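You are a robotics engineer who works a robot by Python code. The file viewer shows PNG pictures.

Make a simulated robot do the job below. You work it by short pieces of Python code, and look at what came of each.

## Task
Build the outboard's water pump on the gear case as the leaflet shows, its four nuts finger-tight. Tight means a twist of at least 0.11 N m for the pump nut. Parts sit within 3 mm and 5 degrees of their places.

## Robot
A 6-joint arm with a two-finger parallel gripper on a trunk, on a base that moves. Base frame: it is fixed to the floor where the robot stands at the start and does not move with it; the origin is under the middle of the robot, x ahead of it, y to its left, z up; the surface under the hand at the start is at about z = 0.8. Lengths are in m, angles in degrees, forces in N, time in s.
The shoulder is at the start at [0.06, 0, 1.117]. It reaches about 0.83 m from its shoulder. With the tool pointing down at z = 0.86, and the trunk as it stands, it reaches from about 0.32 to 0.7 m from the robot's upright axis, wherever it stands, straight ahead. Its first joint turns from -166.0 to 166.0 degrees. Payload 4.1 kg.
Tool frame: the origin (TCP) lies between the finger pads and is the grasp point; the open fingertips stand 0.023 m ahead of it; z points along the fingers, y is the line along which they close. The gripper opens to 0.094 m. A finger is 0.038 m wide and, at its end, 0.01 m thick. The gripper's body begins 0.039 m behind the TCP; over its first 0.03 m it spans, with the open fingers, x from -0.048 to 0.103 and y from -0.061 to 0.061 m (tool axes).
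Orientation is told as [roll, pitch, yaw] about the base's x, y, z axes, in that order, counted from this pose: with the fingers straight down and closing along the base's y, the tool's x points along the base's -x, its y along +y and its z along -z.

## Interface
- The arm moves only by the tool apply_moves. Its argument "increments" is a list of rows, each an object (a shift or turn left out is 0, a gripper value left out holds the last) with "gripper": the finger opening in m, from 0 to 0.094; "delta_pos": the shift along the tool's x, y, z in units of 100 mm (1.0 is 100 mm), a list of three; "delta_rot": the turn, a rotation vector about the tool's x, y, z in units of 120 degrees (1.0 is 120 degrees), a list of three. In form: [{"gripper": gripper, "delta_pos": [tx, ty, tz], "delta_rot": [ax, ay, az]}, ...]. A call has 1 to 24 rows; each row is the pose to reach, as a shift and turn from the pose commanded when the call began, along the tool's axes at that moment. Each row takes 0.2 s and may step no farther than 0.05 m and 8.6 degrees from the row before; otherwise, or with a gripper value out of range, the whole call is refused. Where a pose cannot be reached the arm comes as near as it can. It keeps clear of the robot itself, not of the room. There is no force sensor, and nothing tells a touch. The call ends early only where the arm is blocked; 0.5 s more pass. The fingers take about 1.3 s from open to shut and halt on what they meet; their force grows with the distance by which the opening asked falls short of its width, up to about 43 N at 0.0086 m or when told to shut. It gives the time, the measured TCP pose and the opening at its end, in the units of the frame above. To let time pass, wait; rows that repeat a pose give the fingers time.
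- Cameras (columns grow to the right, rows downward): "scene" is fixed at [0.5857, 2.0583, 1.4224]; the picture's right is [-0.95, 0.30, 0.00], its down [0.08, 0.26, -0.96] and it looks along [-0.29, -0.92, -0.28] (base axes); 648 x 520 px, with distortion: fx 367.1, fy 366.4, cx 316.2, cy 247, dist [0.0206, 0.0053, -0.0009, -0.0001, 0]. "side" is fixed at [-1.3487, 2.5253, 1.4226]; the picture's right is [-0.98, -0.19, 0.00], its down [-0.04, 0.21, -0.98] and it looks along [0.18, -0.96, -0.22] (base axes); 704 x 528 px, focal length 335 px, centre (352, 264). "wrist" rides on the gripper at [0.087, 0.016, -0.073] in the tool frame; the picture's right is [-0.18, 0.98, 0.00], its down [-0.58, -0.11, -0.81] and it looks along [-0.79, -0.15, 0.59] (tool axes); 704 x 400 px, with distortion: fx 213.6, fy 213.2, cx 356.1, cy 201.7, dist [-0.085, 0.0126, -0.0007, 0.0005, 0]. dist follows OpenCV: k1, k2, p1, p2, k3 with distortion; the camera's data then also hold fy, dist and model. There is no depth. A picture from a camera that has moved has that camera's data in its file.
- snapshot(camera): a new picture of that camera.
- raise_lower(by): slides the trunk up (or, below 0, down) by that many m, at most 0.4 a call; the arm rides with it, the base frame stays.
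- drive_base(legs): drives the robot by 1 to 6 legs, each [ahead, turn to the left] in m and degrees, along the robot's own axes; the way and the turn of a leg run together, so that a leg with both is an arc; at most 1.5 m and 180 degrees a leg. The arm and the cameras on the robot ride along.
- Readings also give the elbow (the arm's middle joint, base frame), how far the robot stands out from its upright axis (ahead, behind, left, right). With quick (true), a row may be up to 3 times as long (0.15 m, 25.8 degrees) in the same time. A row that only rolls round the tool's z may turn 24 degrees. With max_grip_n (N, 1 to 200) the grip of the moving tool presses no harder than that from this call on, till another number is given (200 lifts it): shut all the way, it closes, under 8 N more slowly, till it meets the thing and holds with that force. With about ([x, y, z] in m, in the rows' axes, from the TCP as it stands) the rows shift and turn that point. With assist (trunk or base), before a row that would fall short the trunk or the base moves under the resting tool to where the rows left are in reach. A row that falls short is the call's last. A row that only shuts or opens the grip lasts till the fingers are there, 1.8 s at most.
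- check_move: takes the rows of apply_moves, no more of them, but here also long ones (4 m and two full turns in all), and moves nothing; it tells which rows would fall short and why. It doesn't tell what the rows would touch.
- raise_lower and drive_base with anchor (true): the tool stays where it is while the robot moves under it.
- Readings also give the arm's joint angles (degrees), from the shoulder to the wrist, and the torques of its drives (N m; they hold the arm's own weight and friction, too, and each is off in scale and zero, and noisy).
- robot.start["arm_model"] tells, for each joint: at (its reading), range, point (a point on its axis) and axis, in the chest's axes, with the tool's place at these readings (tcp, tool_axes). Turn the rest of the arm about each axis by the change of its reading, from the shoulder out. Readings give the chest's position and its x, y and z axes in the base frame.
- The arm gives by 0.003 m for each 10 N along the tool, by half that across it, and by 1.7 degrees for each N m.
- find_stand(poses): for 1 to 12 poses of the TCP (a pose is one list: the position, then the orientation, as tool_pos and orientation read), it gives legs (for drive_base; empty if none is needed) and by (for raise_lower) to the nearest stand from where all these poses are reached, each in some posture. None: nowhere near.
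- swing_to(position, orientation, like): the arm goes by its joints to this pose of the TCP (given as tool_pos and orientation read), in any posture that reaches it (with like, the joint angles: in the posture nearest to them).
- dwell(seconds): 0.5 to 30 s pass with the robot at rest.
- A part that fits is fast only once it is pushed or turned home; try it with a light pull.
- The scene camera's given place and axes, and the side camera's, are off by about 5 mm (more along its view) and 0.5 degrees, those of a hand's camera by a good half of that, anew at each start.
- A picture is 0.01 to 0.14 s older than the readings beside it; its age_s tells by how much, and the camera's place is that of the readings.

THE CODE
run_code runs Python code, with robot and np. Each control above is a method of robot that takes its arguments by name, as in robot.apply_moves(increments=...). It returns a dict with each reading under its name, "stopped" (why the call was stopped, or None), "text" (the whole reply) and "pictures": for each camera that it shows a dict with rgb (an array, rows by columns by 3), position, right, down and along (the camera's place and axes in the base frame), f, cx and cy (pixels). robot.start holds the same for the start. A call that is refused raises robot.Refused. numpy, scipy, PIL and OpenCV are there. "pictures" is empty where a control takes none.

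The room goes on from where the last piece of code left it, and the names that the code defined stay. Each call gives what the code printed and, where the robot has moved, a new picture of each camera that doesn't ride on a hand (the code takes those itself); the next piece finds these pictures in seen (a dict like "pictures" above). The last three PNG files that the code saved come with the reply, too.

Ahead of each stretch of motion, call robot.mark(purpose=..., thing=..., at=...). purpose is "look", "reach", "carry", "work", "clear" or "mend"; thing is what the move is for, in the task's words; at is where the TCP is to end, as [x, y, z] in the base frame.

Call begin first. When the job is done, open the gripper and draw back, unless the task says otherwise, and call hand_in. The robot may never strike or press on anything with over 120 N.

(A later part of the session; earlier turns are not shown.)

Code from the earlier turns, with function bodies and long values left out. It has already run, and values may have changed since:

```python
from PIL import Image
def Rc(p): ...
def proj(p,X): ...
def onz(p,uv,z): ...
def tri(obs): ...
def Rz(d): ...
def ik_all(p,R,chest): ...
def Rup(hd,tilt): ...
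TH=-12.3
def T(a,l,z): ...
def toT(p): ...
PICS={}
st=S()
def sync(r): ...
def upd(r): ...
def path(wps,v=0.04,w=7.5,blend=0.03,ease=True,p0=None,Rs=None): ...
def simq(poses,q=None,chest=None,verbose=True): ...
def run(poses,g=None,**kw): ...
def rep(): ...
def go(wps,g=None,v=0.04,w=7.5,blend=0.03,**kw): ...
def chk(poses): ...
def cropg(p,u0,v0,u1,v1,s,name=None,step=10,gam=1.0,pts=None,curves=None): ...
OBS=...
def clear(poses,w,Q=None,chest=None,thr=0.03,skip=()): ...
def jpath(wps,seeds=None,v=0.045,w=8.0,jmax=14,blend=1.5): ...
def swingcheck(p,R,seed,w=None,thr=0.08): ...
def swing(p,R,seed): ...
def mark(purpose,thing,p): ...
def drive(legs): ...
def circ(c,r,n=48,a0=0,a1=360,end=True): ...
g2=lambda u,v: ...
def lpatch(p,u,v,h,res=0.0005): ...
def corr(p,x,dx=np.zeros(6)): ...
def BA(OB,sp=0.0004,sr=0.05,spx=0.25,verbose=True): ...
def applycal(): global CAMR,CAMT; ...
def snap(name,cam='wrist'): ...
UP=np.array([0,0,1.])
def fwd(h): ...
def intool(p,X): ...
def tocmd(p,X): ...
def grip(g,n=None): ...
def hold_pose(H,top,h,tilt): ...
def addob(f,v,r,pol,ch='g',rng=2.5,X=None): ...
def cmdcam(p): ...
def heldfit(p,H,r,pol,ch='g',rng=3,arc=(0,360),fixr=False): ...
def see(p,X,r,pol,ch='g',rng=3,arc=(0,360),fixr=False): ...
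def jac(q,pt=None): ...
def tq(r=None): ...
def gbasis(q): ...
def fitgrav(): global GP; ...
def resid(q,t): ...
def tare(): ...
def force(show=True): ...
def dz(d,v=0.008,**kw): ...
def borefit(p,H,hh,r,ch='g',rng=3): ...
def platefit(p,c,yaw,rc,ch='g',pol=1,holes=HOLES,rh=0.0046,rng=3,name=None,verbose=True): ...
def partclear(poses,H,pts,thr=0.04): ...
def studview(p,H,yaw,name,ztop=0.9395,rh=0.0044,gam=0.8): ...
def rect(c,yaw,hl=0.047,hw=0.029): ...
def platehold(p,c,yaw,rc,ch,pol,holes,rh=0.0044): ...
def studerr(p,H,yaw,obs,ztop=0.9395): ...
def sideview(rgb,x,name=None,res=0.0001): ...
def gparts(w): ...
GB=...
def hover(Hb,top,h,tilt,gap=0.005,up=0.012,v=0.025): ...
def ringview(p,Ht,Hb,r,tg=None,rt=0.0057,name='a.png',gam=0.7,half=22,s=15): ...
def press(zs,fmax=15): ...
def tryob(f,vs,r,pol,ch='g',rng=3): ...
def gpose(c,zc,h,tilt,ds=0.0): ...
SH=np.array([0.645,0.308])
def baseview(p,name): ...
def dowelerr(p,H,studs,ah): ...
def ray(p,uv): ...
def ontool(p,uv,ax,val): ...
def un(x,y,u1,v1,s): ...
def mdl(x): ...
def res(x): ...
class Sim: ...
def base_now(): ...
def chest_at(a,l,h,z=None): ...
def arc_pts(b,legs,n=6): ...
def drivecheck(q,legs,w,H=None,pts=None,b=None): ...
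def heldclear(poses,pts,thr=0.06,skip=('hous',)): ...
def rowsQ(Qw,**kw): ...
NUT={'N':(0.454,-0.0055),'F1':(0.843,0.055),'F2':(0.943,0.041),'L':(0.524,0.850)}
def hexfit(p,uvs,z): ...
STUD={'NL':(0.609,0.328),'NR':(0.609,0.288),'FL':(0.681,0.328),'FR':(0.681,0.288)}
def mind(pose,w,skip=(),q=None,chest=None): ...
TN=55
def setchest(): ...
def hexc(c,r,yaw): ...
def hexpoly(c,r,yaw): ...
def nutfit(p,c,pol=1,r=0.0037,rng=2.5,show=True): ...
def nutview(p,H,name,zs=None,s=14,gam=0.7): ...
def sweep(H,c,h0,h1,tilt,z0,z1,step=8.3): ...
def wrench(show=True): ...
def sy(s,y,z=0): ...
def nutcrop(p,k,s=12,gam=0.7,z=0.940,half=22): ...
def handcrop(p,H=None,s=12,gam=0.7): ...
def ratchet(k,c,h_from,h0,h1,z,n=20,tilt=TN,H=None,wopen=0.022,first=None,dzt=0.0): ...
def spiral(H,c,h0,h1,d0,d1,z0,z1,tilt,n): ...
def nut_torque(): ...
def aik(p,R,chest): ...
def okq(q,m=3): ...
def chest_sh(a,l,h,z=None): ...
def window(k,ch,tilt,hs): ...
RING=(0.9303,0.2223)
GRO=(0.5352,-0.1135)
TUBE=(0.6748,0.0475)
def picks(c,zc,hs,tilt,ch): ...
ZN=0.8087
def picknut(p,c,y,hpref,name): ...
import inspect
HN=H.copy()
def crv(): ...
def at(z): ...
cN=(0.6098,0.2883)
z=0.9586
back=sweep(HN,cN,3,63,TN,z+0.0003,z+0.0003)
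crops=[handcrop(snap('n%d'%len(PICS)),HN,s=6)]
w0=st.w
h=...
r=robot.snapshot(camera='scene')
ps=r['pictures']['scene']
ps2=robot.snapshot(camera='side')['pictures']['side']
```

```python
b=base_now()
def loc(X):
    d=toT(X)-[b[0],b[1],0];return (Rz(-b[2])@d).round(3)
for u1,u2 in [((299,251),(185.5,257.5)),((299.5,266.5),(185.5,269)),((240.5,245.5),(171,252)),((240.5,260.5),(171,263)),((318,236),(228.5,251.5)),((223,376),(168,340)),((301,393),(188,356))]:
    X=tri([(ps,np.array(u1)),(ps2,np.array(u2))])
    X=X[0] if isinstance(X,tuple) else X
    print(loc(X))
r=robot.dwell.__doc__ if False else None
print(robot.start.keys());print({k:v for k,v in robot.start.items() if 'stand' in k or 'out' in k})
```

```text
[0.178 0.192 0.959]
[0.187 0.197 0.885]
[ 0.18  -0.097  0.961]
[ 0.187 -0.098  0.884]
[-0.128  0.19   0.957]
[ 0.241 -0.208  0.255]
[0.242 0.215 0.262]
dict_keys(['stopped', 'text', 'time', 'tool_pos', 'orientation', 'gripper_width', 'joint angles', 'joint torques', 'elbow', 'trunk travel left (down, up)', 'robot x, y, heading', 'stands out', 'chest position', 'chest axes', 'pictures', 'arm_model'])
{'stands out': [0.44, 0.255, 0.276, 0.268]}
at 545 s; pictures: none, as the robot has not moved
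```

```python
OUT=(0.5815,0.3085)
for (sa,sl) in [(0.28,0.285),(0.30,0.285),(0.30,0.26),(0.30,0.31),(0.32,0.285),(0.32,0.26)]:
    h=np.degrees(np.arctan2(sl-b[1],sa-b[0]));ch=chest_sh(sa,sl,h)
    print((sa,sl),round(h),'FR',window('FR',ch,55,np.arange(255,40,-5)),'FL',window('FL',ch,55,np.arange(315,100,-5)),
      'F1',picks(NUT['F1'],0.8024,[-85,-25,35,95],55,ch),'F2',picks(NUT['F2'],0.8024,[-44,16,76],55,ch),
      'ring',picks(RING,0.802,range(-90,100,15),65,ch),'top',picks(SH,1.07,range(-180,180,15),65,ch),'bot',picks(SH,0.93,range(-180,180,15),65,ch))
    print('    gro',picks(GRO,0.808,range(-180,180,15),55,ch),'out',picks(OUT,0.93,range(-180,180,15),55,ch),'tube',picks(TUBE,0.87,range(-180,180,15),65,ch),'tubeout',picks(OUT,1.0,range(-180,180,15),65,ch))
```

```text
(0.28, 0.285) -21 FR (np.int64(210), np.int64(255), np.int64(45)) FL (np.int64(210), np.int64(315), np.int64(105)) F1 [-85, 35] F2 [-44, 16] ring [-60, -45, -30, 15, 30, 45, 60] top [-120, -105, -90, -75, -60, -45, 60, 75, 90, 105, 120, 135] bot [-180, -165, -150, -135, -120, -105, -90, -75, -60, -45, 45, 60, 75, 90, 105, 120, 135, 150, 165]
    gro [-180, -165, -150, -135, -120, -105, -90, -75, -30, -15, 0, 15, 30, 45, 60, 75, 90, 150, 165] out [-180, -165, -150, -135, -120, -105, -90, -75, -60, 75, 90, 105, 120, 135, 150, 165] tube [-165, -150, -135, -120, -105, -90, -75, -60, -45, -15, 0, 15, 30, 45, 60, 75, 90, 105] tubeout [-180, -165, -150, -135, -120, -105, -90, -75, -60, 75, 90, 105, 120, 135, 150, 165]
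(0.3, 0.285) -18 FR (np.int64(210), np.int64(255), np.int64(45)) FL (np.int64(210), np.int64(315), np.int64(105)) F1 [-85, 35] F2 [-44, 16] ring [-75, -60, -45, -30, 15, 30, 45, 60] top [-135, -120, -105, -90, -75, -60, -45, 60, 75, 90, 105, 120, 135] bot [-180, -165, -150, -135, -120, -105, -90, -75, -60, -45, 60, 75, 90, 105, 120, 135, 150, 165]
    gro [-180, -165, -150, -135, -120, -105, -90, -75, -45, -30, -15, 0, 15, 30, 45, 60, 75, 90, 105, 120, 135, 150, 165] out [-180, -165, -150, -135, -120, -105, -90, -75, 75, 90, 105, 120, 135, 150, 165] tube [-165, -150, -135, -120, -105, -90, -75, -60, -45, -15, 0, 15, 30, 45, 60, 75, 90, 105] tubeout [-180, -165, -150, -135, -120, -105, -90, -75, 75, 90, 105, 120, 135, 150, 165]
(0.3, 0.26) -28 FR (np.int64(210), np.int64(255), np.int64(45)) FL (np.int64(210), np.int64(315), np.int64(105)) F1 [-85, 35] F2 [-44, 16] ring [-75, -60, -45, -30, -15, 15, 30, 45, 60] top [-120, -105, -90, -75, -60, -45, 60, 75, 90, 105, 120, 135] bot [-180, -165, -150, -135, -120, -105, -90, -75, -60, -45, 60, 75, 90, 105, 120, 135, 150, 165]
    gro [-180, -165, -150, -135, -120, -105, -90, -75, -30, -15, 0, 15, 30, 45, 60, 75, 90, 105, 120, 135, 150, 165] out [-180, -165, -150, -135, -120, -105, -90, -75, -60, 90, 105, 120, 135, 150, 165] tube [-180, -165, -150, -135, -120, -105, -90, -75, -60, -45, -15, 0, 15, 30, 45, 60, 75, 90, 105, 120] tubeout [-180, -165, -150, -135, -120, -105, -90, -75, -60, 90, 105, 120, 135, 150, 165]
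(0.3, 0.31) -7 FR (np.int64(210), np.int64(255), np.int64(45)) FL (np.int64(210), np.int64(315), np.int64(105)) F1 [-85, 35] F2 [-44, 16] ring [-75, -60, -45, -30, 15, 30, 45, 60] top [-135, -120, -105, -90, -75, -60, 60, 75, 90, 105, 120, 135] bot [-180, -165, -150, -135, -120, -105, -90, -75, -60, 60, 75, 90, 105, 120, 135, 150, 165]
    gro [-180, -165, -150, -135, -120, -105, -90, -75, -45, -30, -15, 0, 15, 30, 45, 60, 75, 150, 165] out [-180, -165, -150, -135, -120, -105, -90, -75, 75, 90, 105, 120, 135, 150, 165] tube [-165, -150, -135, -120, -105, -90, -75, -60, -15, 0, 15, 30, 45, 60, 75, 90, 105] tubeout [-180, -165, -150, -135, -120, -105, -90, -75, 75, 90, 105, 120, 135, 150, 165]
(0.32, 0.285) -16 FR (np.int64(210), np.int64(255), np.int64(45)) FL (np.int64(210), np.int64(315), np.int64(105)) F1 [-85, 35] F2 [-44, 16] ring [-75, -60, -45, -30, 15, 30, 45, 60, 75] top [-135, -120, -105, -90, -75, -60, 60, 75, 90, 105, 120, 135, 150] bot [-180, -165, -150, -135, -120, -105, -90, -75, -60, 60, 75, 90, 105, 120, 135, 150, 165]
    gro [-180, -165, -150, -135, -120, -105, -90, -75, -45, -30, -15, 0, 15, 30, 45, 60, 75, 90, 105, 120, 135, 150, 165] out [-180, -165, -150, -135, -120, -105, -90, -75, 90, 105, 120, 135, 150, 165] tube [-180, -165, -150, -135, -120, -105, -90, -75, -60, -15, 0, 15, 30, 45, 60, 75, 90, 105, 120] tubeout [-180, -165, -150, -135, -120, -105, -90, -75, 90, 105, 120, 135, 150, 165]
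(0.32, 0.26) -25 FR (np.int64(210), np.int64(255), np.int64(45)) FL (np.int64(210), np.int64(315), np.int64(105)) F1 [-85, 35] F2 [-44, 16] ring [-75, -60, -45, -30, -15, 15, 30, 45, 60, 75] top [-135, -120, -105, -90, -75, -60, -45, 75, 90, 105, 120, 135, 150] bot [-180, -165, -150, -135, -120, -105, -90, -75, -60, -45, 60, 75, 90, 105, 120, 135, 150, 165]
    gro [-180, -165, -150, -135, -120, -105, -90, -75, -45, -30, -15, 0, 15, 30, 45, 60, 75, 90, 105, 120, 135, 150, 165] out [-180, -165, -150, -135, -120, -105, -90, -75, 90, 105, 120, 135, 150, 165] tube [-180, -165, -150, -135, -120, -105, -90, -75, -60, -45, -15, 0, 15, 30, 45, 60, 75, 90, 105, 120, 135, 165] tubeout [-180, -165, -150, -135, -120, -105, -90, -75, 90, 105, 120, 135, 150, 165]
at 545 s; pictures: none, as the robot has not moved
```

```python
pA,RA=T(0.79,0.075,0.955),Rup(TH+35,TN)
PP=[(st.p,st.R)]+path([(st.p+UP*0.035-fwd(22)*0.006,st.R),(T(0.64,0.22,1.005),Rup(TH+28,TN)),(pA,RA)],v=0.042,blend=0.02)
Q,E=simq(PP);clear(PP,0.024,Q,skip=('NR',));clear(PP[2:],0.024,Q[2:])
legs=[[0,-89],[0.056,0]]
for x in arc_pts(base_now(),legs)[1::2]:
    c=chest_at(*x);q=aik(pA,RA,c);print(np.round(x,3),q.round(),end=' ');clear([(pA,RA)],0.024,[q],c,thr=0.06)
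```

```text
n 10 maxerr 0.0 maxstep [ 3.  9. 16. 11.  4.  9.] min [98. 23. 53. 64. 45. 17.] max [108.  68. 137. 117.  61.  70.] end [108.  68.  53.  64.  61.  70.]
clear: fing-H 2.9@0, fing-Hn 2.9@0, fing-NL 7.6@0, fing-shaft 13.8@0
clear: fing-shaft 14.9@0, fing-NR 29.2@0
[ 0.181  0.324 38.384] [79. 61. 67. 68. 59. 63.] clear: body-tube 48.8@0
[0.181 0.324 8.717] [47. 56. 77. 72. 56. 58.] clear: body-tube 48.8@0
[  0.181   0.324 -20.949] [15. 53. 83. 75. 53. 55.] clear: body-tube 48.8@0
[  0.198   0.317 -20.949] [15. 51. 88. 77. 53. 51.] clear: body-tube 48.8@0
[  0.215   0.311 -20.949] [16. 48. 93. 78. 53. 48.] clear: body-tube 48.8@0
[  0.233   0.304 -20.949] [17. 46. 98. 80. 53. 45.] clear: body-tube 48.8@0
at 545 s; pictures: none, as the robot has not moved
```

```python
mark('clear','pump nut',PP[2][0])
run(PP[:3],g=0.024) if False else None
mark('reach','pump nut',pA)
run(PP,g=0.024)
p=snap('w138');Image.fromarray(p['rgb']).save('a.png')
r=robot.drive_base(legs=legs,anchor=True);sync(r);x,y,h=r['robot x, y, heading'];print('base',toT([x,y,0])[:2],h-TH,r['stopped']);rep()
p=snap('w139');Image.fromarray(p['rgb']).save('b.png');print(base_now())
```

```text
t 547.5 T [0.7897 0.0752 0.9541] err mm [-0.3  0.2 -0.9] rot [0.26 0.11 0.01] w 0.0243 q [108.   68.6  52.2  64.1  61.8  70.9] tq [-0.9, -22.03, 0.4, -7.51, 1.05, 0.24, 0.02] cz 1.1176
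base [0.2329 0.3098] -20.7 None
t 561.8 T [0.7901 0.0761 0.9551] err mm [0. 0. 0.] rot [0. 0. 0.] w 0.0243 q [17.3 46.9 96.2 79.1 52.8 46.1] tq [-0.36, -16.99, 0.44, -6.29, 0.67, 0.79, 0.09] cz 1.1178
(np.float64(0.2294473407795694), np.float64(0.30788776428396625), np.float64(-20.485832085848084))
at 562 s; pictures: scene, side, a.png, b.png
```

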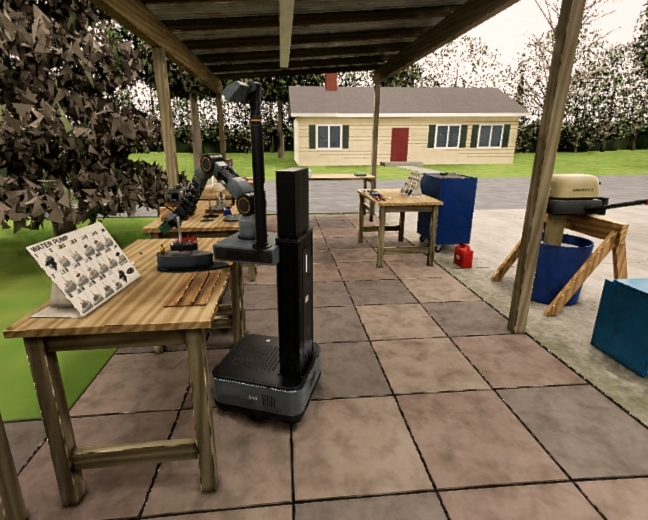

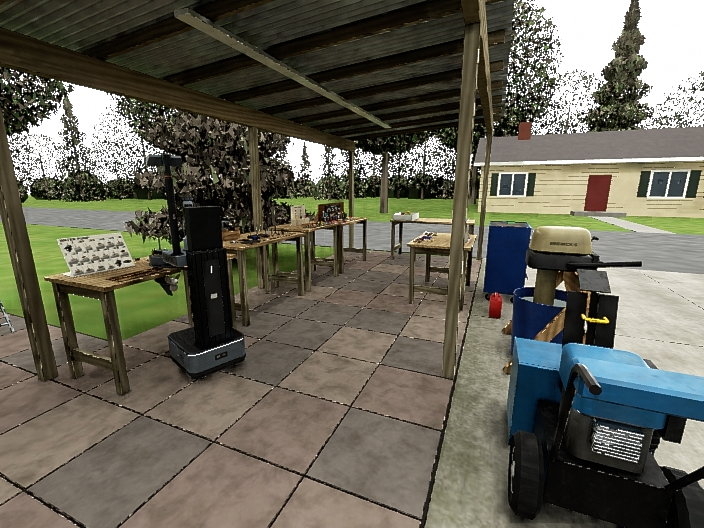

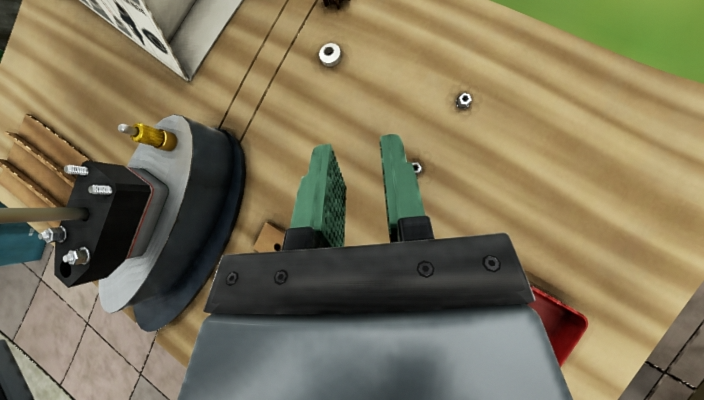

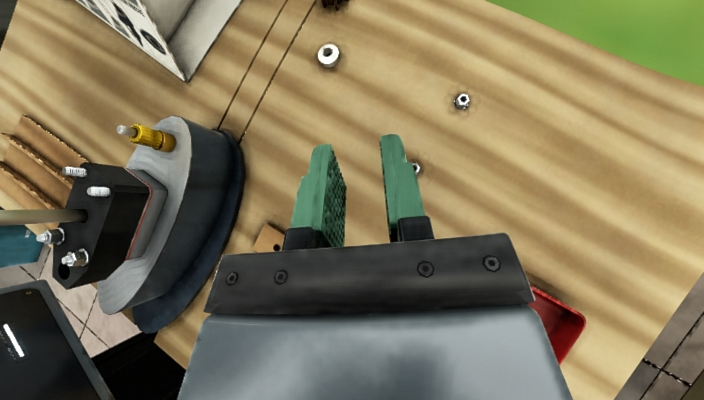

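```python
p=PICS['w139']
cv=[circ(T(*STUD[k],0.9405),0.003)[0] for k in STUD]+[circ(T(*STUD[k],0.9278),0.00825)[0] for k in ('NL','NR')]+[circ(T(*OUT,0.9275),0.0088)[0]]
a=cropg(p,25,155,135,295,6,step=0,gam=0.7);b_=cropg(p,25,155,135,295,6,step=0,gam=0.7,curves=cv)
Image.fromarray(np.hstack([a,b_])).save('a.png')
cv=[circ(T(*NUT[k],ZN),0.0037)[0] for k in ('F1','F2')]+[circ(T(*RING,0.811),0.0063)[0]]
Image.fromarray(cropg(p,300,30,490,190,6,step=10,curves=cv)).save('b.png')
```

```text
at 562 s; pictures: a.png, b.png
```

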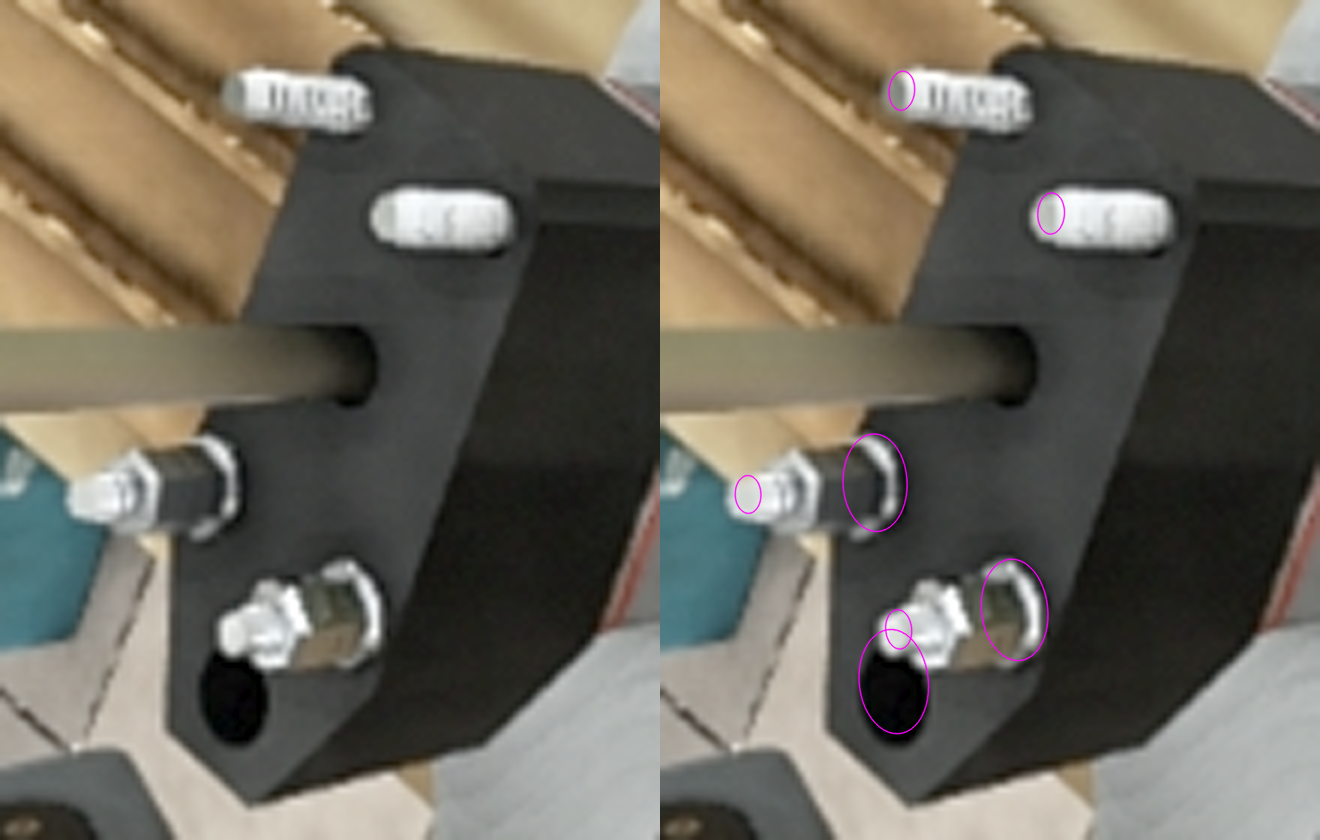

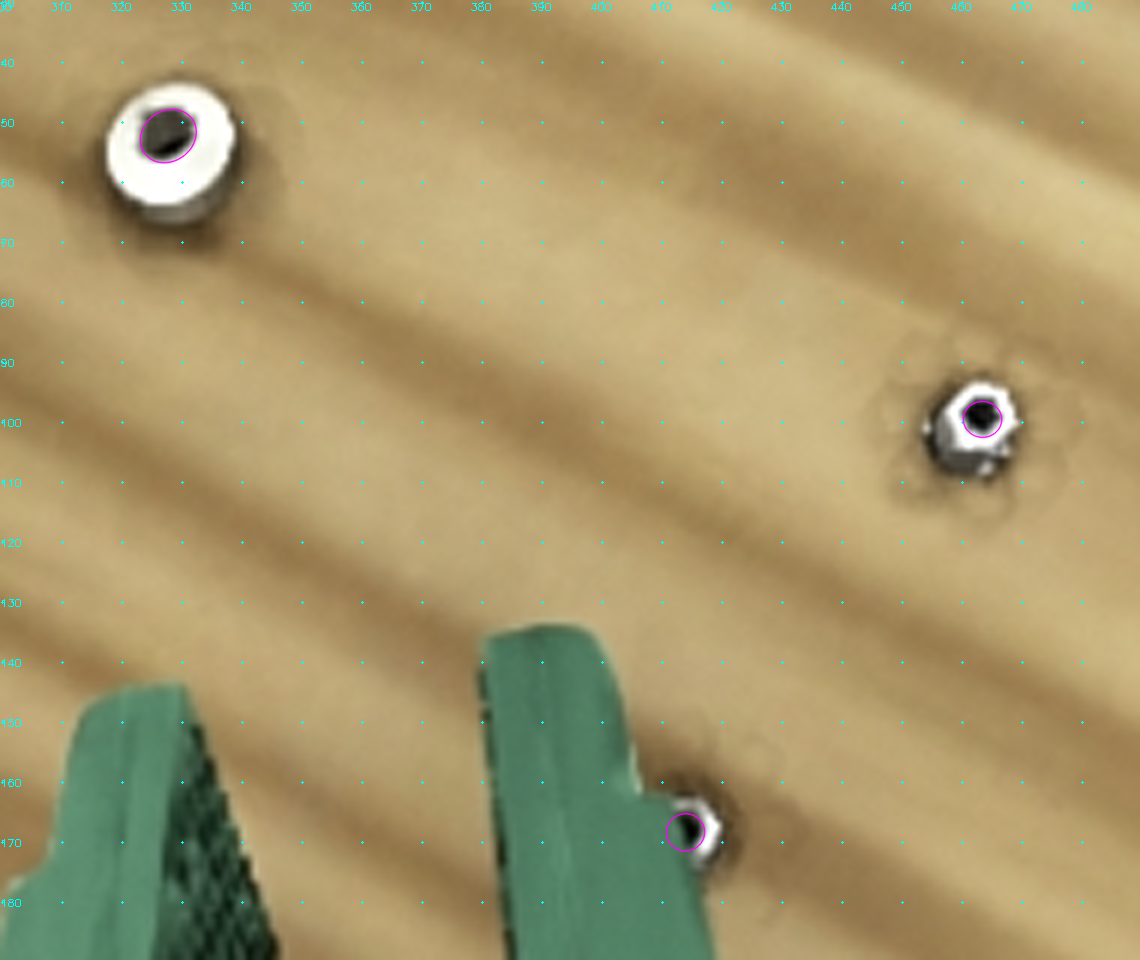

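```python
ph,Rh=gpose(NUT['F1'],0.8024+0.014,35,TN,-0.001)
PP=path([(ph+UP*0.03,Rh),(ph,Rh)],v=0.04,blend=0.02)+[(ph,Rh)]
Q,E=simq(PP);clear(PP,0.024,Q);pg,Rg=gpose(NUT['F1'],0.8024,35,TN,-0.001);clear([(pg,Rg)],0.024,Q[-1:])
mark('reach','pump nut',pg)
run(PP,g=0.024)
p=snap('w140');c,y,r_=nutfit(p,T(*NUT['F1'],ZN))
u,v=np.round(proj(p,c)).astype(int)
Image.fromarray(cropg(p,u-25,v-25,u+25,v+25,14,step=0,gam=0.8,curves=[hexpoly(c,0.0041,y),hexpoly(c,0.0085,y)])).save('a.png')
```

```text
n 6 maxerr 0.0 maxstep [0. 6. 7. 1. 0. 1.] min [16. 50. 73. 79. 52. 46.] max [17. 70. 94. 80. 53. 48.] end [16. 70. 73. 80. 52. 47.]
clear: body-bin 10.3@4, fing-table 18.0@4
clear: body-bin 1.4@0, fing-table 4.0@0, body-table 28.4@0
t 563.2 T [0.8407 0.0468 0.8444] err mm [ 1.2 -3.  -0.8] rot [ 0.2  -0.03  0.05] w 0.0243 q [16.4 70.  72.1 79.  52.5 47.5] tq [-0.38, -20.73, 0.35, -5.92, 0.8, 0.59, 0.03] cz 1.1178
nut [0.8461 0.0536 0.8087] r 3.81 yaw 3.2 amp 0.15 72
at 563 s; pictures: scene, side, a.png
```

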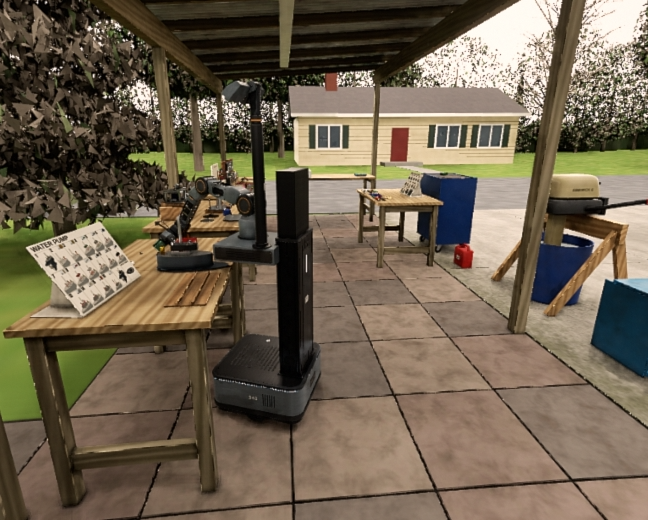

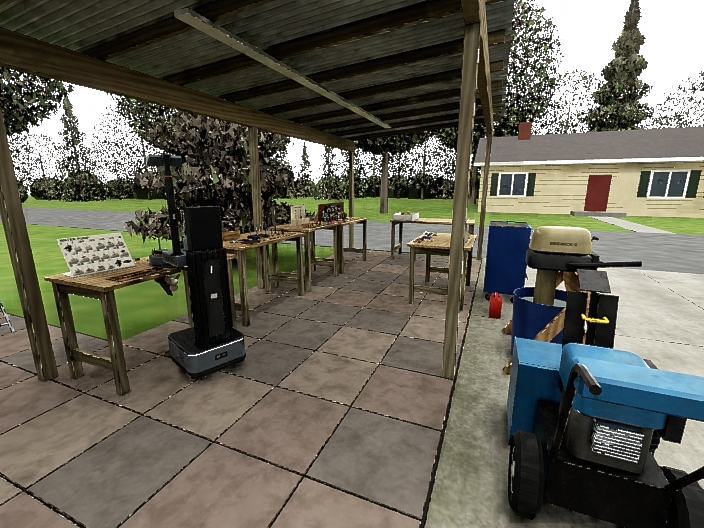

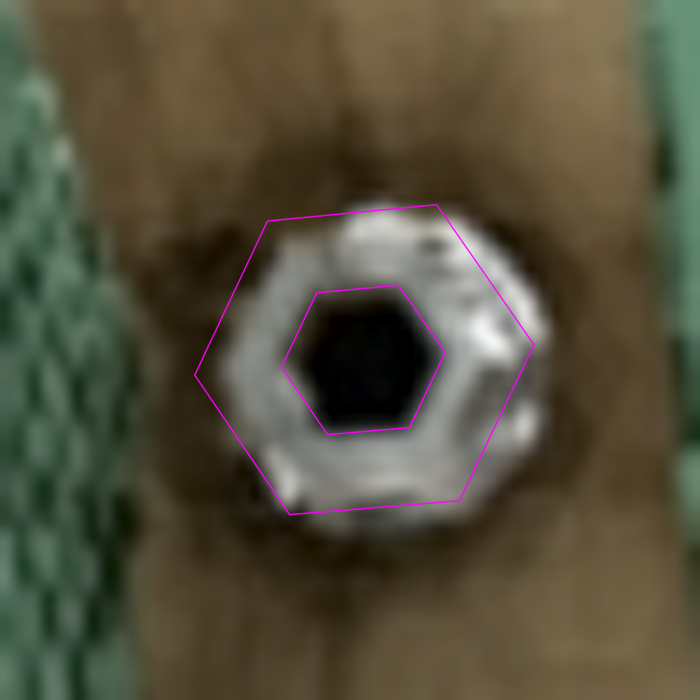

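```python
cF,yF=c.copy(),y
corner=T(0.805,-0.04,0.84)
cand=[]
for k,pp in PICS.items():
    if 'cp' in pp and pp['rgb'].shape[0]==400:
        uv=proj(pp,corner)
        if np.isfinite(uv).all() and 10<uv[0]<694 and 10<uv[1]<390:
            Y=(corner-pp['position'])@Rc(pp).T
            if np.hypot(Y[0],Y[1])/Y[2]<2 and not (200<uv[0]<570 and uv[1]>230): cand.append((round(np.linalg.norm(Y),3),k,uv.round()))
cand.sort(key=lambda x:x[0]);print(cand[:25])
box=np.array([T(0.675,-0.21,0.84),T(0.805,-0.21,0.84),T(0.805,-0.04,0.84),T(0.675,-0.04,0.84),T(0.675,-0.21,0.84)])
box=np.vstack([np.linspace(box[i],box[i+1],20) for i in range(4)])
ims=[]
for d,k,uv in cand[:1]+cand[3:4]+cand[8:9]+cand[14:15]:
    u,v=uv.astype(int);u0=int(np.clip(u-70,0,704-140));v0=int(np.clip(v-60,0,400-120))
    ims.append(cropg(PICS[k],u0,v0,u0+140,v0+120,4,step=0,curves=[box]));print(k)
Image.fromarray(np.vstack([np.hstack(ims[:2]),np.hstack(ims[2:4])])).save('a.png')
print(GB.min(0),GB.max(0))
```

```text
[(np.float64(0.21), 'w104', array([648., 114.])), (np.float64(0.265), 'w66', array([114., 389.])), (np.float64(0.265), 'w67', array([113., 389.])), (np.float64(0.279), 'w65', array([157., 364.])), (np.float64(0.429), 'w71', array([118., 321.])), (np.float64(0.431), 'w72', array([118., 320.])), (np.float64(0.433), 'w69', array([123., 316.])), (np.float64(0.433), 'w70', array([123., 319.])), (np.float64(0.44), 'w112', array([514.,  31.])), (np.float64(0.444), 'w74', array([505., 191.])), (np.float64(0.447), 'w68', array([149., 308.])), (np.float64(0.454), 'w86', array([668.,  19.])), (np.float64(0.455), 'w31', array([665.,  18.])), (np.float64(0.458), 'w38', array([656.,  26.])), (np.float64(0.468), 'w118', array([638.,  32.])), (np.float64(0.476), 'w5', array([474., 216.])), (np.float64(0.491),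 'n142', array([115., 109.])), (np.float64(0.491), 'n146', array([116., 110.])), (np.float64(0.491), 'n151', array([113., 109.])), (np.float64(0.491), 'n155', array([113., 107.])), (np.float64(0.491), 'n159', array([102., 165.])), (np.float64(0.492), 'n136', array([131.,  63.])), (np.float64(0.492), 'n144', array([132.,  63.])), (np.float64(0.492), 'n148', array([130.,  61.])), (np.float64(0.492), 'w130', array([131.,  62.]))]
w104
w65
w112
w118
[-0.048 -0.061 -0.2  ] [ 0.0399  0.061  -0.039 ]
at 563 s; pictures: a.png
```

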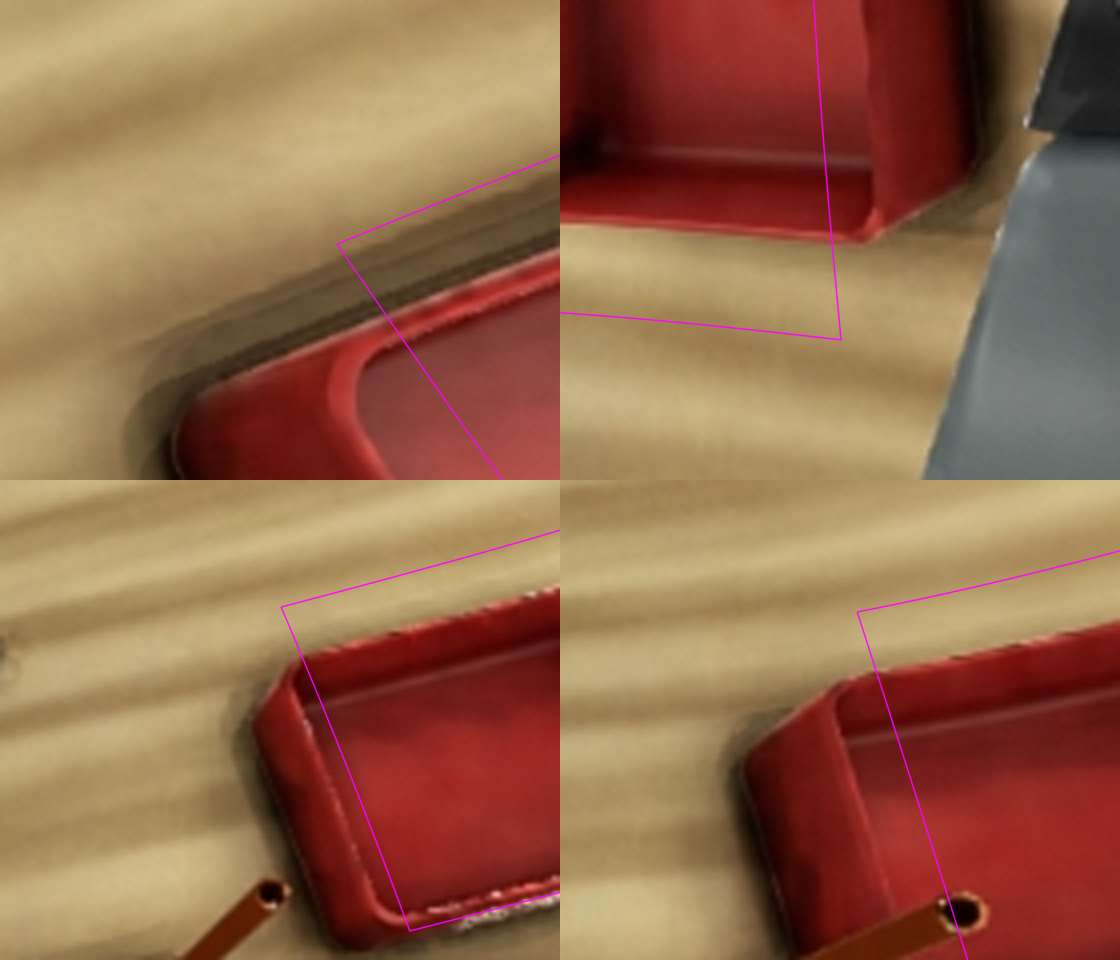

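```python
X,e=tri([(PICS['w104'],np.array([647.7,142.7])),(PICS['w65'],np.array([164.5,339.5])),(PICS['w112'],np.array([518,46.])),(PICS['w118'],np.array([633.5,52]))]);print(toT(X),e)
xb=toT(X)
OBS['bin']=('b',0.66,xb[0]+0.004,-0.21,xb[1]+0.004,xb[2]+0.002)
cc=toT(tocmd(p,cF)) if False else toT(tocmd(PICS['w140'],cF));print(cc)
pg,Rg=gpose(cc[:2],0.8024,yF+30,TN,-0.001);Q,E=simq([(pg,Rg)]);clear([(pg,Rg)],0.024,Q)
```

```text
[ 0.7893 -0.0469  0.8267] [array([-1.  , -0.67]), array([-0.49, -1.13]), array([-0.75, -0.08]), array([ 0.8 , -0.23])]
[0.8441 0.0574 0.8086]
n 1 maxerr 0.0 maxstep 0 min [16. 71. 74. 83. 51. 44.] max [16. 71. 74. 83. 51. 44.] end [16. 71. 74. 83. 51. 44.]
clear: fing-table 4.0@0, body-bin 15.1@0, body-table 28.4@0
at 563 s; pictures: none, as the robot has not moved
```

```python
go([(pg,Rg)],v=0.01)
p=snap('w141');c,y,r_=nutfit(p,T(*toT(cF)[:2],ZN));H=intool(p,c);print(H*1000)
Image.fromarray(handcrop(p,H)).save('a.png')
```

```text
t 563.9 T [0.8401 0.0523 0.8304] err mm [ 1.9 -1.3 -0.8] rot [ 0.16  0.06 -0.06] w 0.0243 q [15.9 70.9 73.5 82.5 50.7 44.9] tq [-0.5, -20.43, 0.36, -5.93, 0.75, 0.62, 0.05] cz 1.1178
nut [0.8447 0.0541 0.8087] r 3.78 yaw -0.3 amp 0.14 72
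[-14.8642  -0.1026  18.1944]
at 564 s; pictures: scene, side, a.png
```

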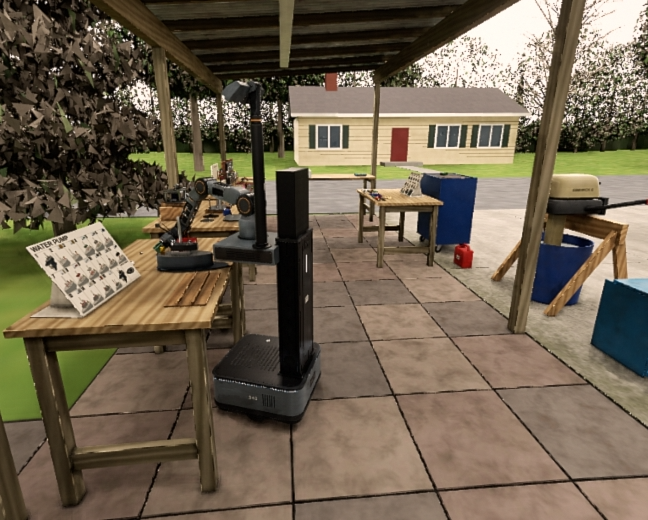

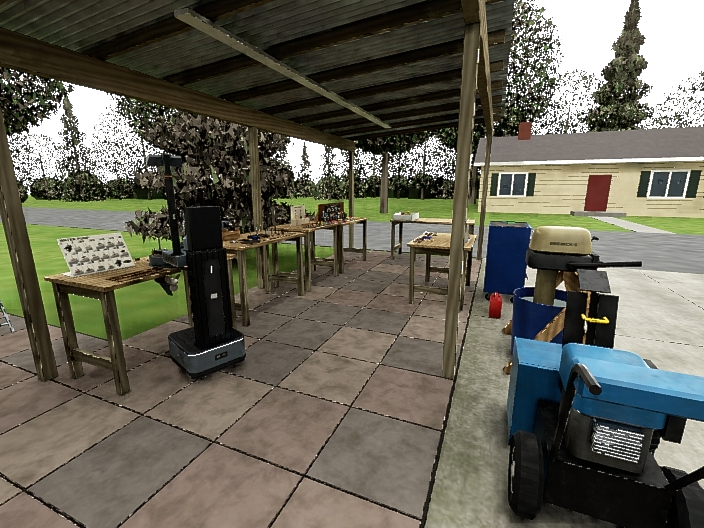

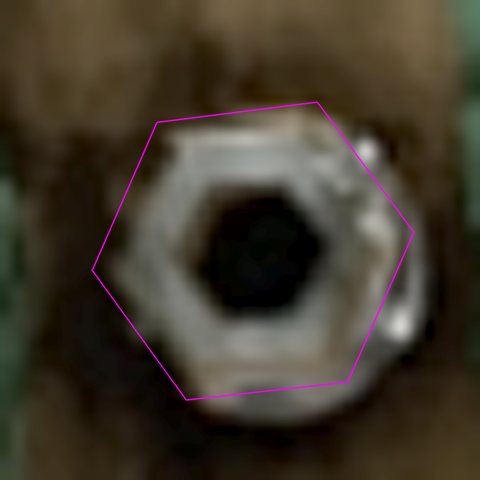

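```python
grip(0.0,15);p=snap('w142');c,y,r_=nutfit(p,c);H=intool(p,c);print(H*1000)
Image.fromarray(handcrop(p,H)).save('a.png')
HN=H.copy();HN[1]=0
p2,R2=hold_pose(HN,T(*STUD['FR'],0.9405+0.0097+0.004),115,TN)
PP=path([(st.p+UP*0.05,st.R),(T(0.775,0.16,0.98),Rup(TH+80,TN)),(p2+T(0.012,-0.02,0.03),R2),(p2+UP*0.008,R2)],v=0.042,blend=0.02)+[(p2,R2)]
Q,E=simq(PP);clear(PP,0.0125,Q)
q_=Q[-1]
for h0,h1,w in [(115,55,0.0125),(55,235,0.022),(235,55,0.0125)]:
    S=sweep(HN,STUD['FR'],h0,h1,TN,0.9586,0.9586)
    Q,E=simq(S,q=q_);q_=Q[-1];clear(S,w,Q,skip=('FR',))
```

```text
t 565.3 T [0.8402 0.0523 0.8304] err mm [ 2.  -1.3 -0.8] rot [ 0.11  0.04 -0.14] w 0.0126 q [15.8 70.9 73.5 82.6 50.7 44.9] tq [-0.56, -19.8, 0.37, -5.95, 0.64, 0.68, 0.08] cz 1.1178
nut [0.8446 0.0534 0.8087] r 3.47 yaw 4.0 amp 0.13 70
[-15.1856   0.3534  17.7209]
n 15 maxerr 0.0 maxstep [3. 5. 4. 5. 5. 3.] min [-4. 42. 76. 37. 51. 28.] max [16. 68. 99. 82. 88. 48.] end [-4. 43. 99. 38. 83. 28.]
clear: fing-shaft 6.5@13, fing-FR 8.6@14, fing-H 21.1@14, fing-table 24.7@0, fing-FL 26.8@14, body-bin 28.1@0
n 9 maxerr 0.0 maxstep [1. 2. 4. 9. 4. 2.] min [ -3.  30. 100.  40.  53.  23.] max [  2.  45. 131.  90.  80.  29.] end [  2.  30. 131.  90.  53.  23.]
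clear: fing-H 2.9@0, fing-shaft 6.7@0, fing-FL 14.2@8, body-shaft 14.9@8, body-NR 23.0@8
n 23 maxerr 0.0 maxstep [2. 2. 5. 9. 4. 4.] min [-35.  31.  79. -32.  54. -24.] max [  2.  55. 129.  85. 101.  29.] end [-35.  48.  94. -32.  87. -24.]
clear: fing-H 2.9@0, fing-shaft 3.5@6, fing-FL 3.6@19, cam-shaft 5.1@22, body-shaft 17.8@0, body-NR 24.0@0, body-FL 24.8@22, fing-rod 29.8@10
n 23 maxerr 0.0 maxstep [2. 2. 5. 9. 4. 4.] min [-34.  30.  79. -30.  53. -23.] max [  2.  55. 131.  90. 101.  29.] end [  2.  30. 131.  90.  53.  23.]
clear: fing-H 2.9@0, cam-shaft 5.8@0, fing-FL 6.2@1, fing-shaft 6.6@14, body-shaft 14.9@22, body-NR 23.0@22, body-FL 25.5@0
at 565 s; pictures: scene, side, a.png
```

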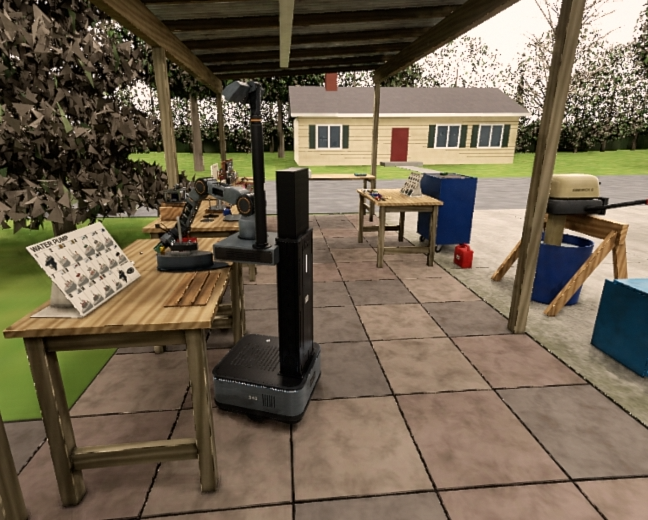

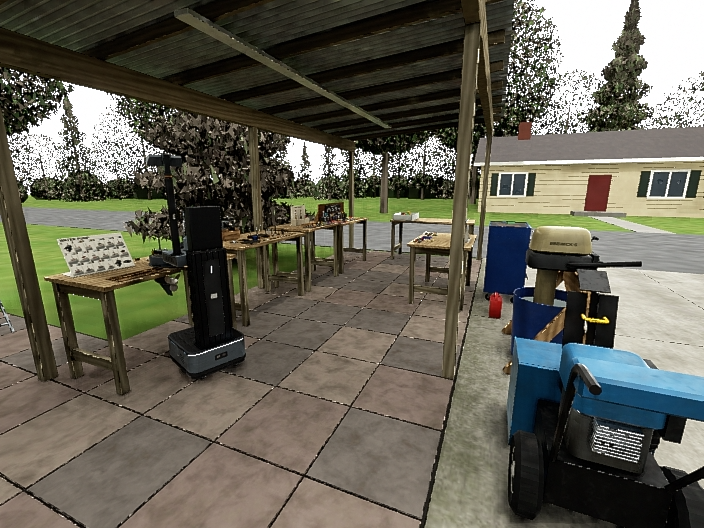

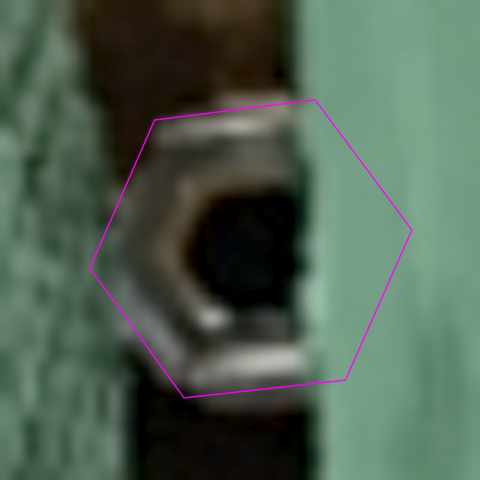

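```python
p2,R2=hold_pose(HN,T(*STUD['FR'],0.9405+0.0097+0.004),110,TN)
PP=path([(st.p+UP*0.05,st.R),(T(0.775,0.16,0.98),Rup(TH+78,TN)),(p2+T(0.012,-0.02,0.03),R2),(p2+UP*0.008,R2)],v=0.042,blend=0.02)+[(p2,R2)]
Q,E=simq(PP);clear(PP,0.0125,Q)
mark('carry','pump nut',p2-UP*0.014)
run(PP);st.tare=np.zeros(6);force()
p=snap('w143');q,hc,sp=nutview(p,HN,'a.png');print(toT(hc),toT(sp))
def crv(): return [circ(T(*STUD[k],0.9405),0.003)[0] for k in STUD]
Image.fromarray(np.vstack([cropg(x,260,110,430,220,6,step=10,gam=0.6,curves=crv()) for x in (q,p)])).save('b.png')
```

```text
n 15 maxerr 0.0 maxstep [3. 5. 4. 5. 4. 3.] min [-3. 40. 76. 40. 51. 29.] max [ 16.  68. 102.  82.  85.  48.] end [ -3.  42. 101.  41.  81.  29.]
clear: fing-shaft 6.8@13, fing-FR 8.6@14, fing-H 21.1@14, fing-table 23.7@0, body-bin 27.3@0, fing-FL 27.9@14
t 568.8 T [0.6841 0.2819 0.9766] err mm [ 1.2 -0.6 -0.2] rot [ 0.01 -0.06  0.02] w 0.0126 q [ -2.6  41.8 101.2  40.8  81.   28.7] tq [-0.22, -15.2, 0.38, -5.37, 0.56, 0.83, 0.03] cz 1.1178
   force on tool (a,l,z) [-0.2  0.9  0. ] res [ 0.39  0.3  -0.26 -0.05 -0.07 -0.05]
[0.681  0.288  0.9542] [0.681  0.288  0.9392]
at 569 s; pictures: scene, side, a.png, b.png
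```

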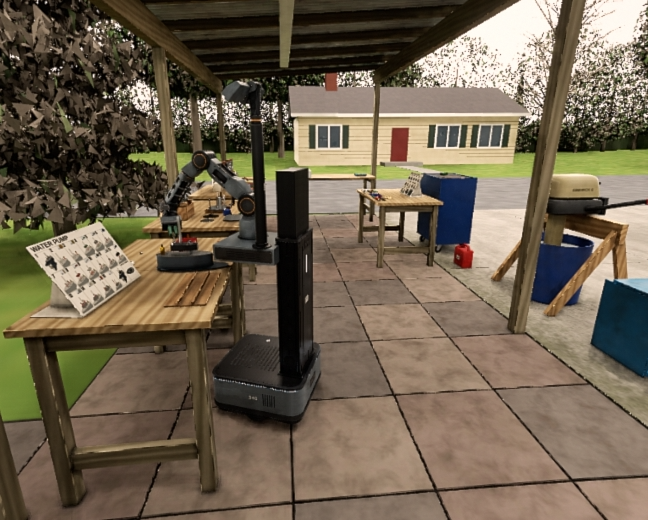

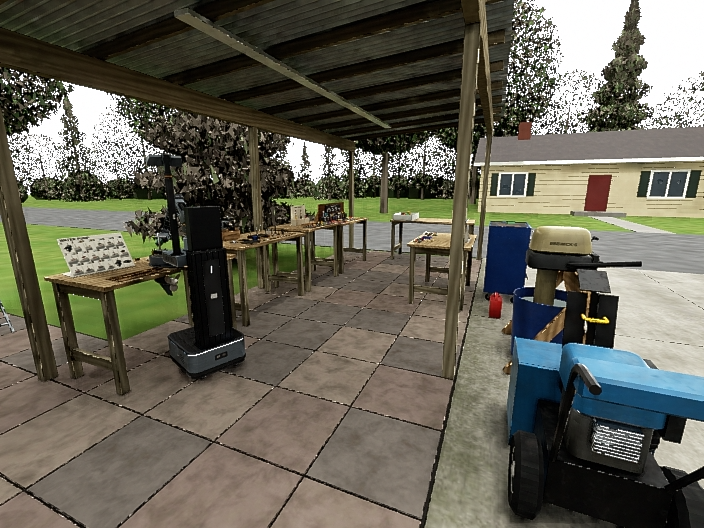

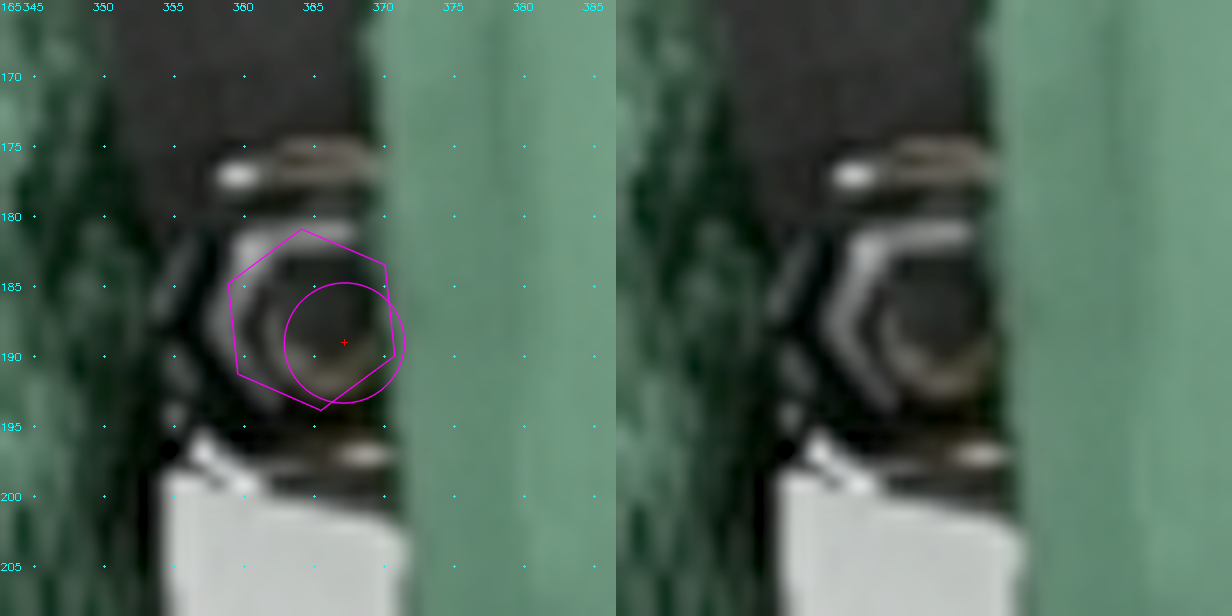

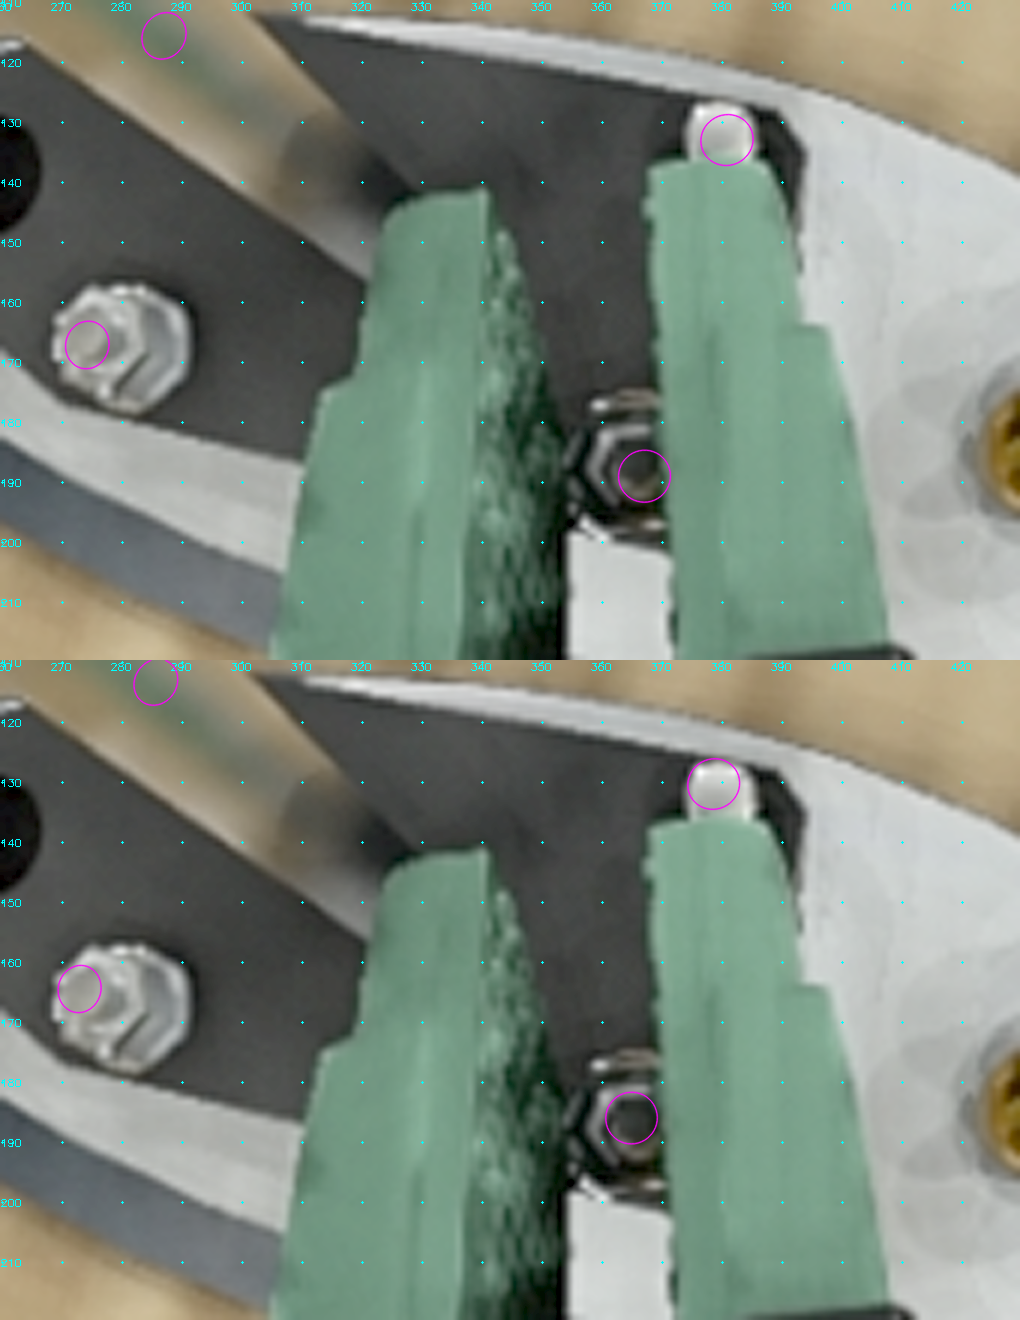

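```python
d=onz(q,np.array([366.3,187.7]),sp[2])-sp;print(toT(d)*1000)
p0=st.p+d;p0[2]=st.p[2]
def at(z): 
    x=p0.copy();x[2]=z;return (x,st.R)
zt=st.p[2]
run([at(zt-0.003),at(zt-0.0055),at(zt-0.0075)]);F=force()
p=snap('w144');q,hc,sp=nutview(p,HN,'b.png')
if F[2]<3:
    run([at(zt-0.010),at(zt-0.0125),at(zt-0.0146)]);F=force()
p=snap('w145');q,hc,sp=nutview(p,HN,'a.png');print(toT(hc),toT(sp),toT(st.mp+st.mR@HN))
```

```text
[-0.7528  0.7524  0.    ]
t 569.9 T [0.6825 0.2827 0.9696] err mm [ 0.3 -0.6  0.3] rot [ 0.01 -0.06  0.02] w 0.0126 q [ -2.7  42.6 101.5  41.   80.1  28.1] tq [-0.48, -15.63, 0.39, -5.44, 0.57, 0.93, 0.11] cz 1.1178
   force on tool (a,l,z) [-0.1  0.6 -0.6] res [ 0.13 -0.08 -0.44 -0.03  0.03  0.03]
t 570.9 T [0.6837 0.2832 0.962 ] err mm [ 1.4 -0.1 -0.2] rot [ 0.01 -0.06  0.02] w 0.0127 q [ -2.7  43.6 101.2  41.1  79.6  27.6] tq [-0.35, -15.58, 0.36, -5.13, 0.55, 1.02, 0.06] cz 1.1178
   force on tool (a,l,z) [ 0.3  0.6 -0.8] res [ 0.26  0.08 -0.2  -0.04  0.11 -0.02]
[0.6802 0.2888 0.9396] [0.6802 0.2888 0.9392] [0.6817 0.2887 0.9394]
at 571 s; pictures: scene, side, b.png, a.png
```

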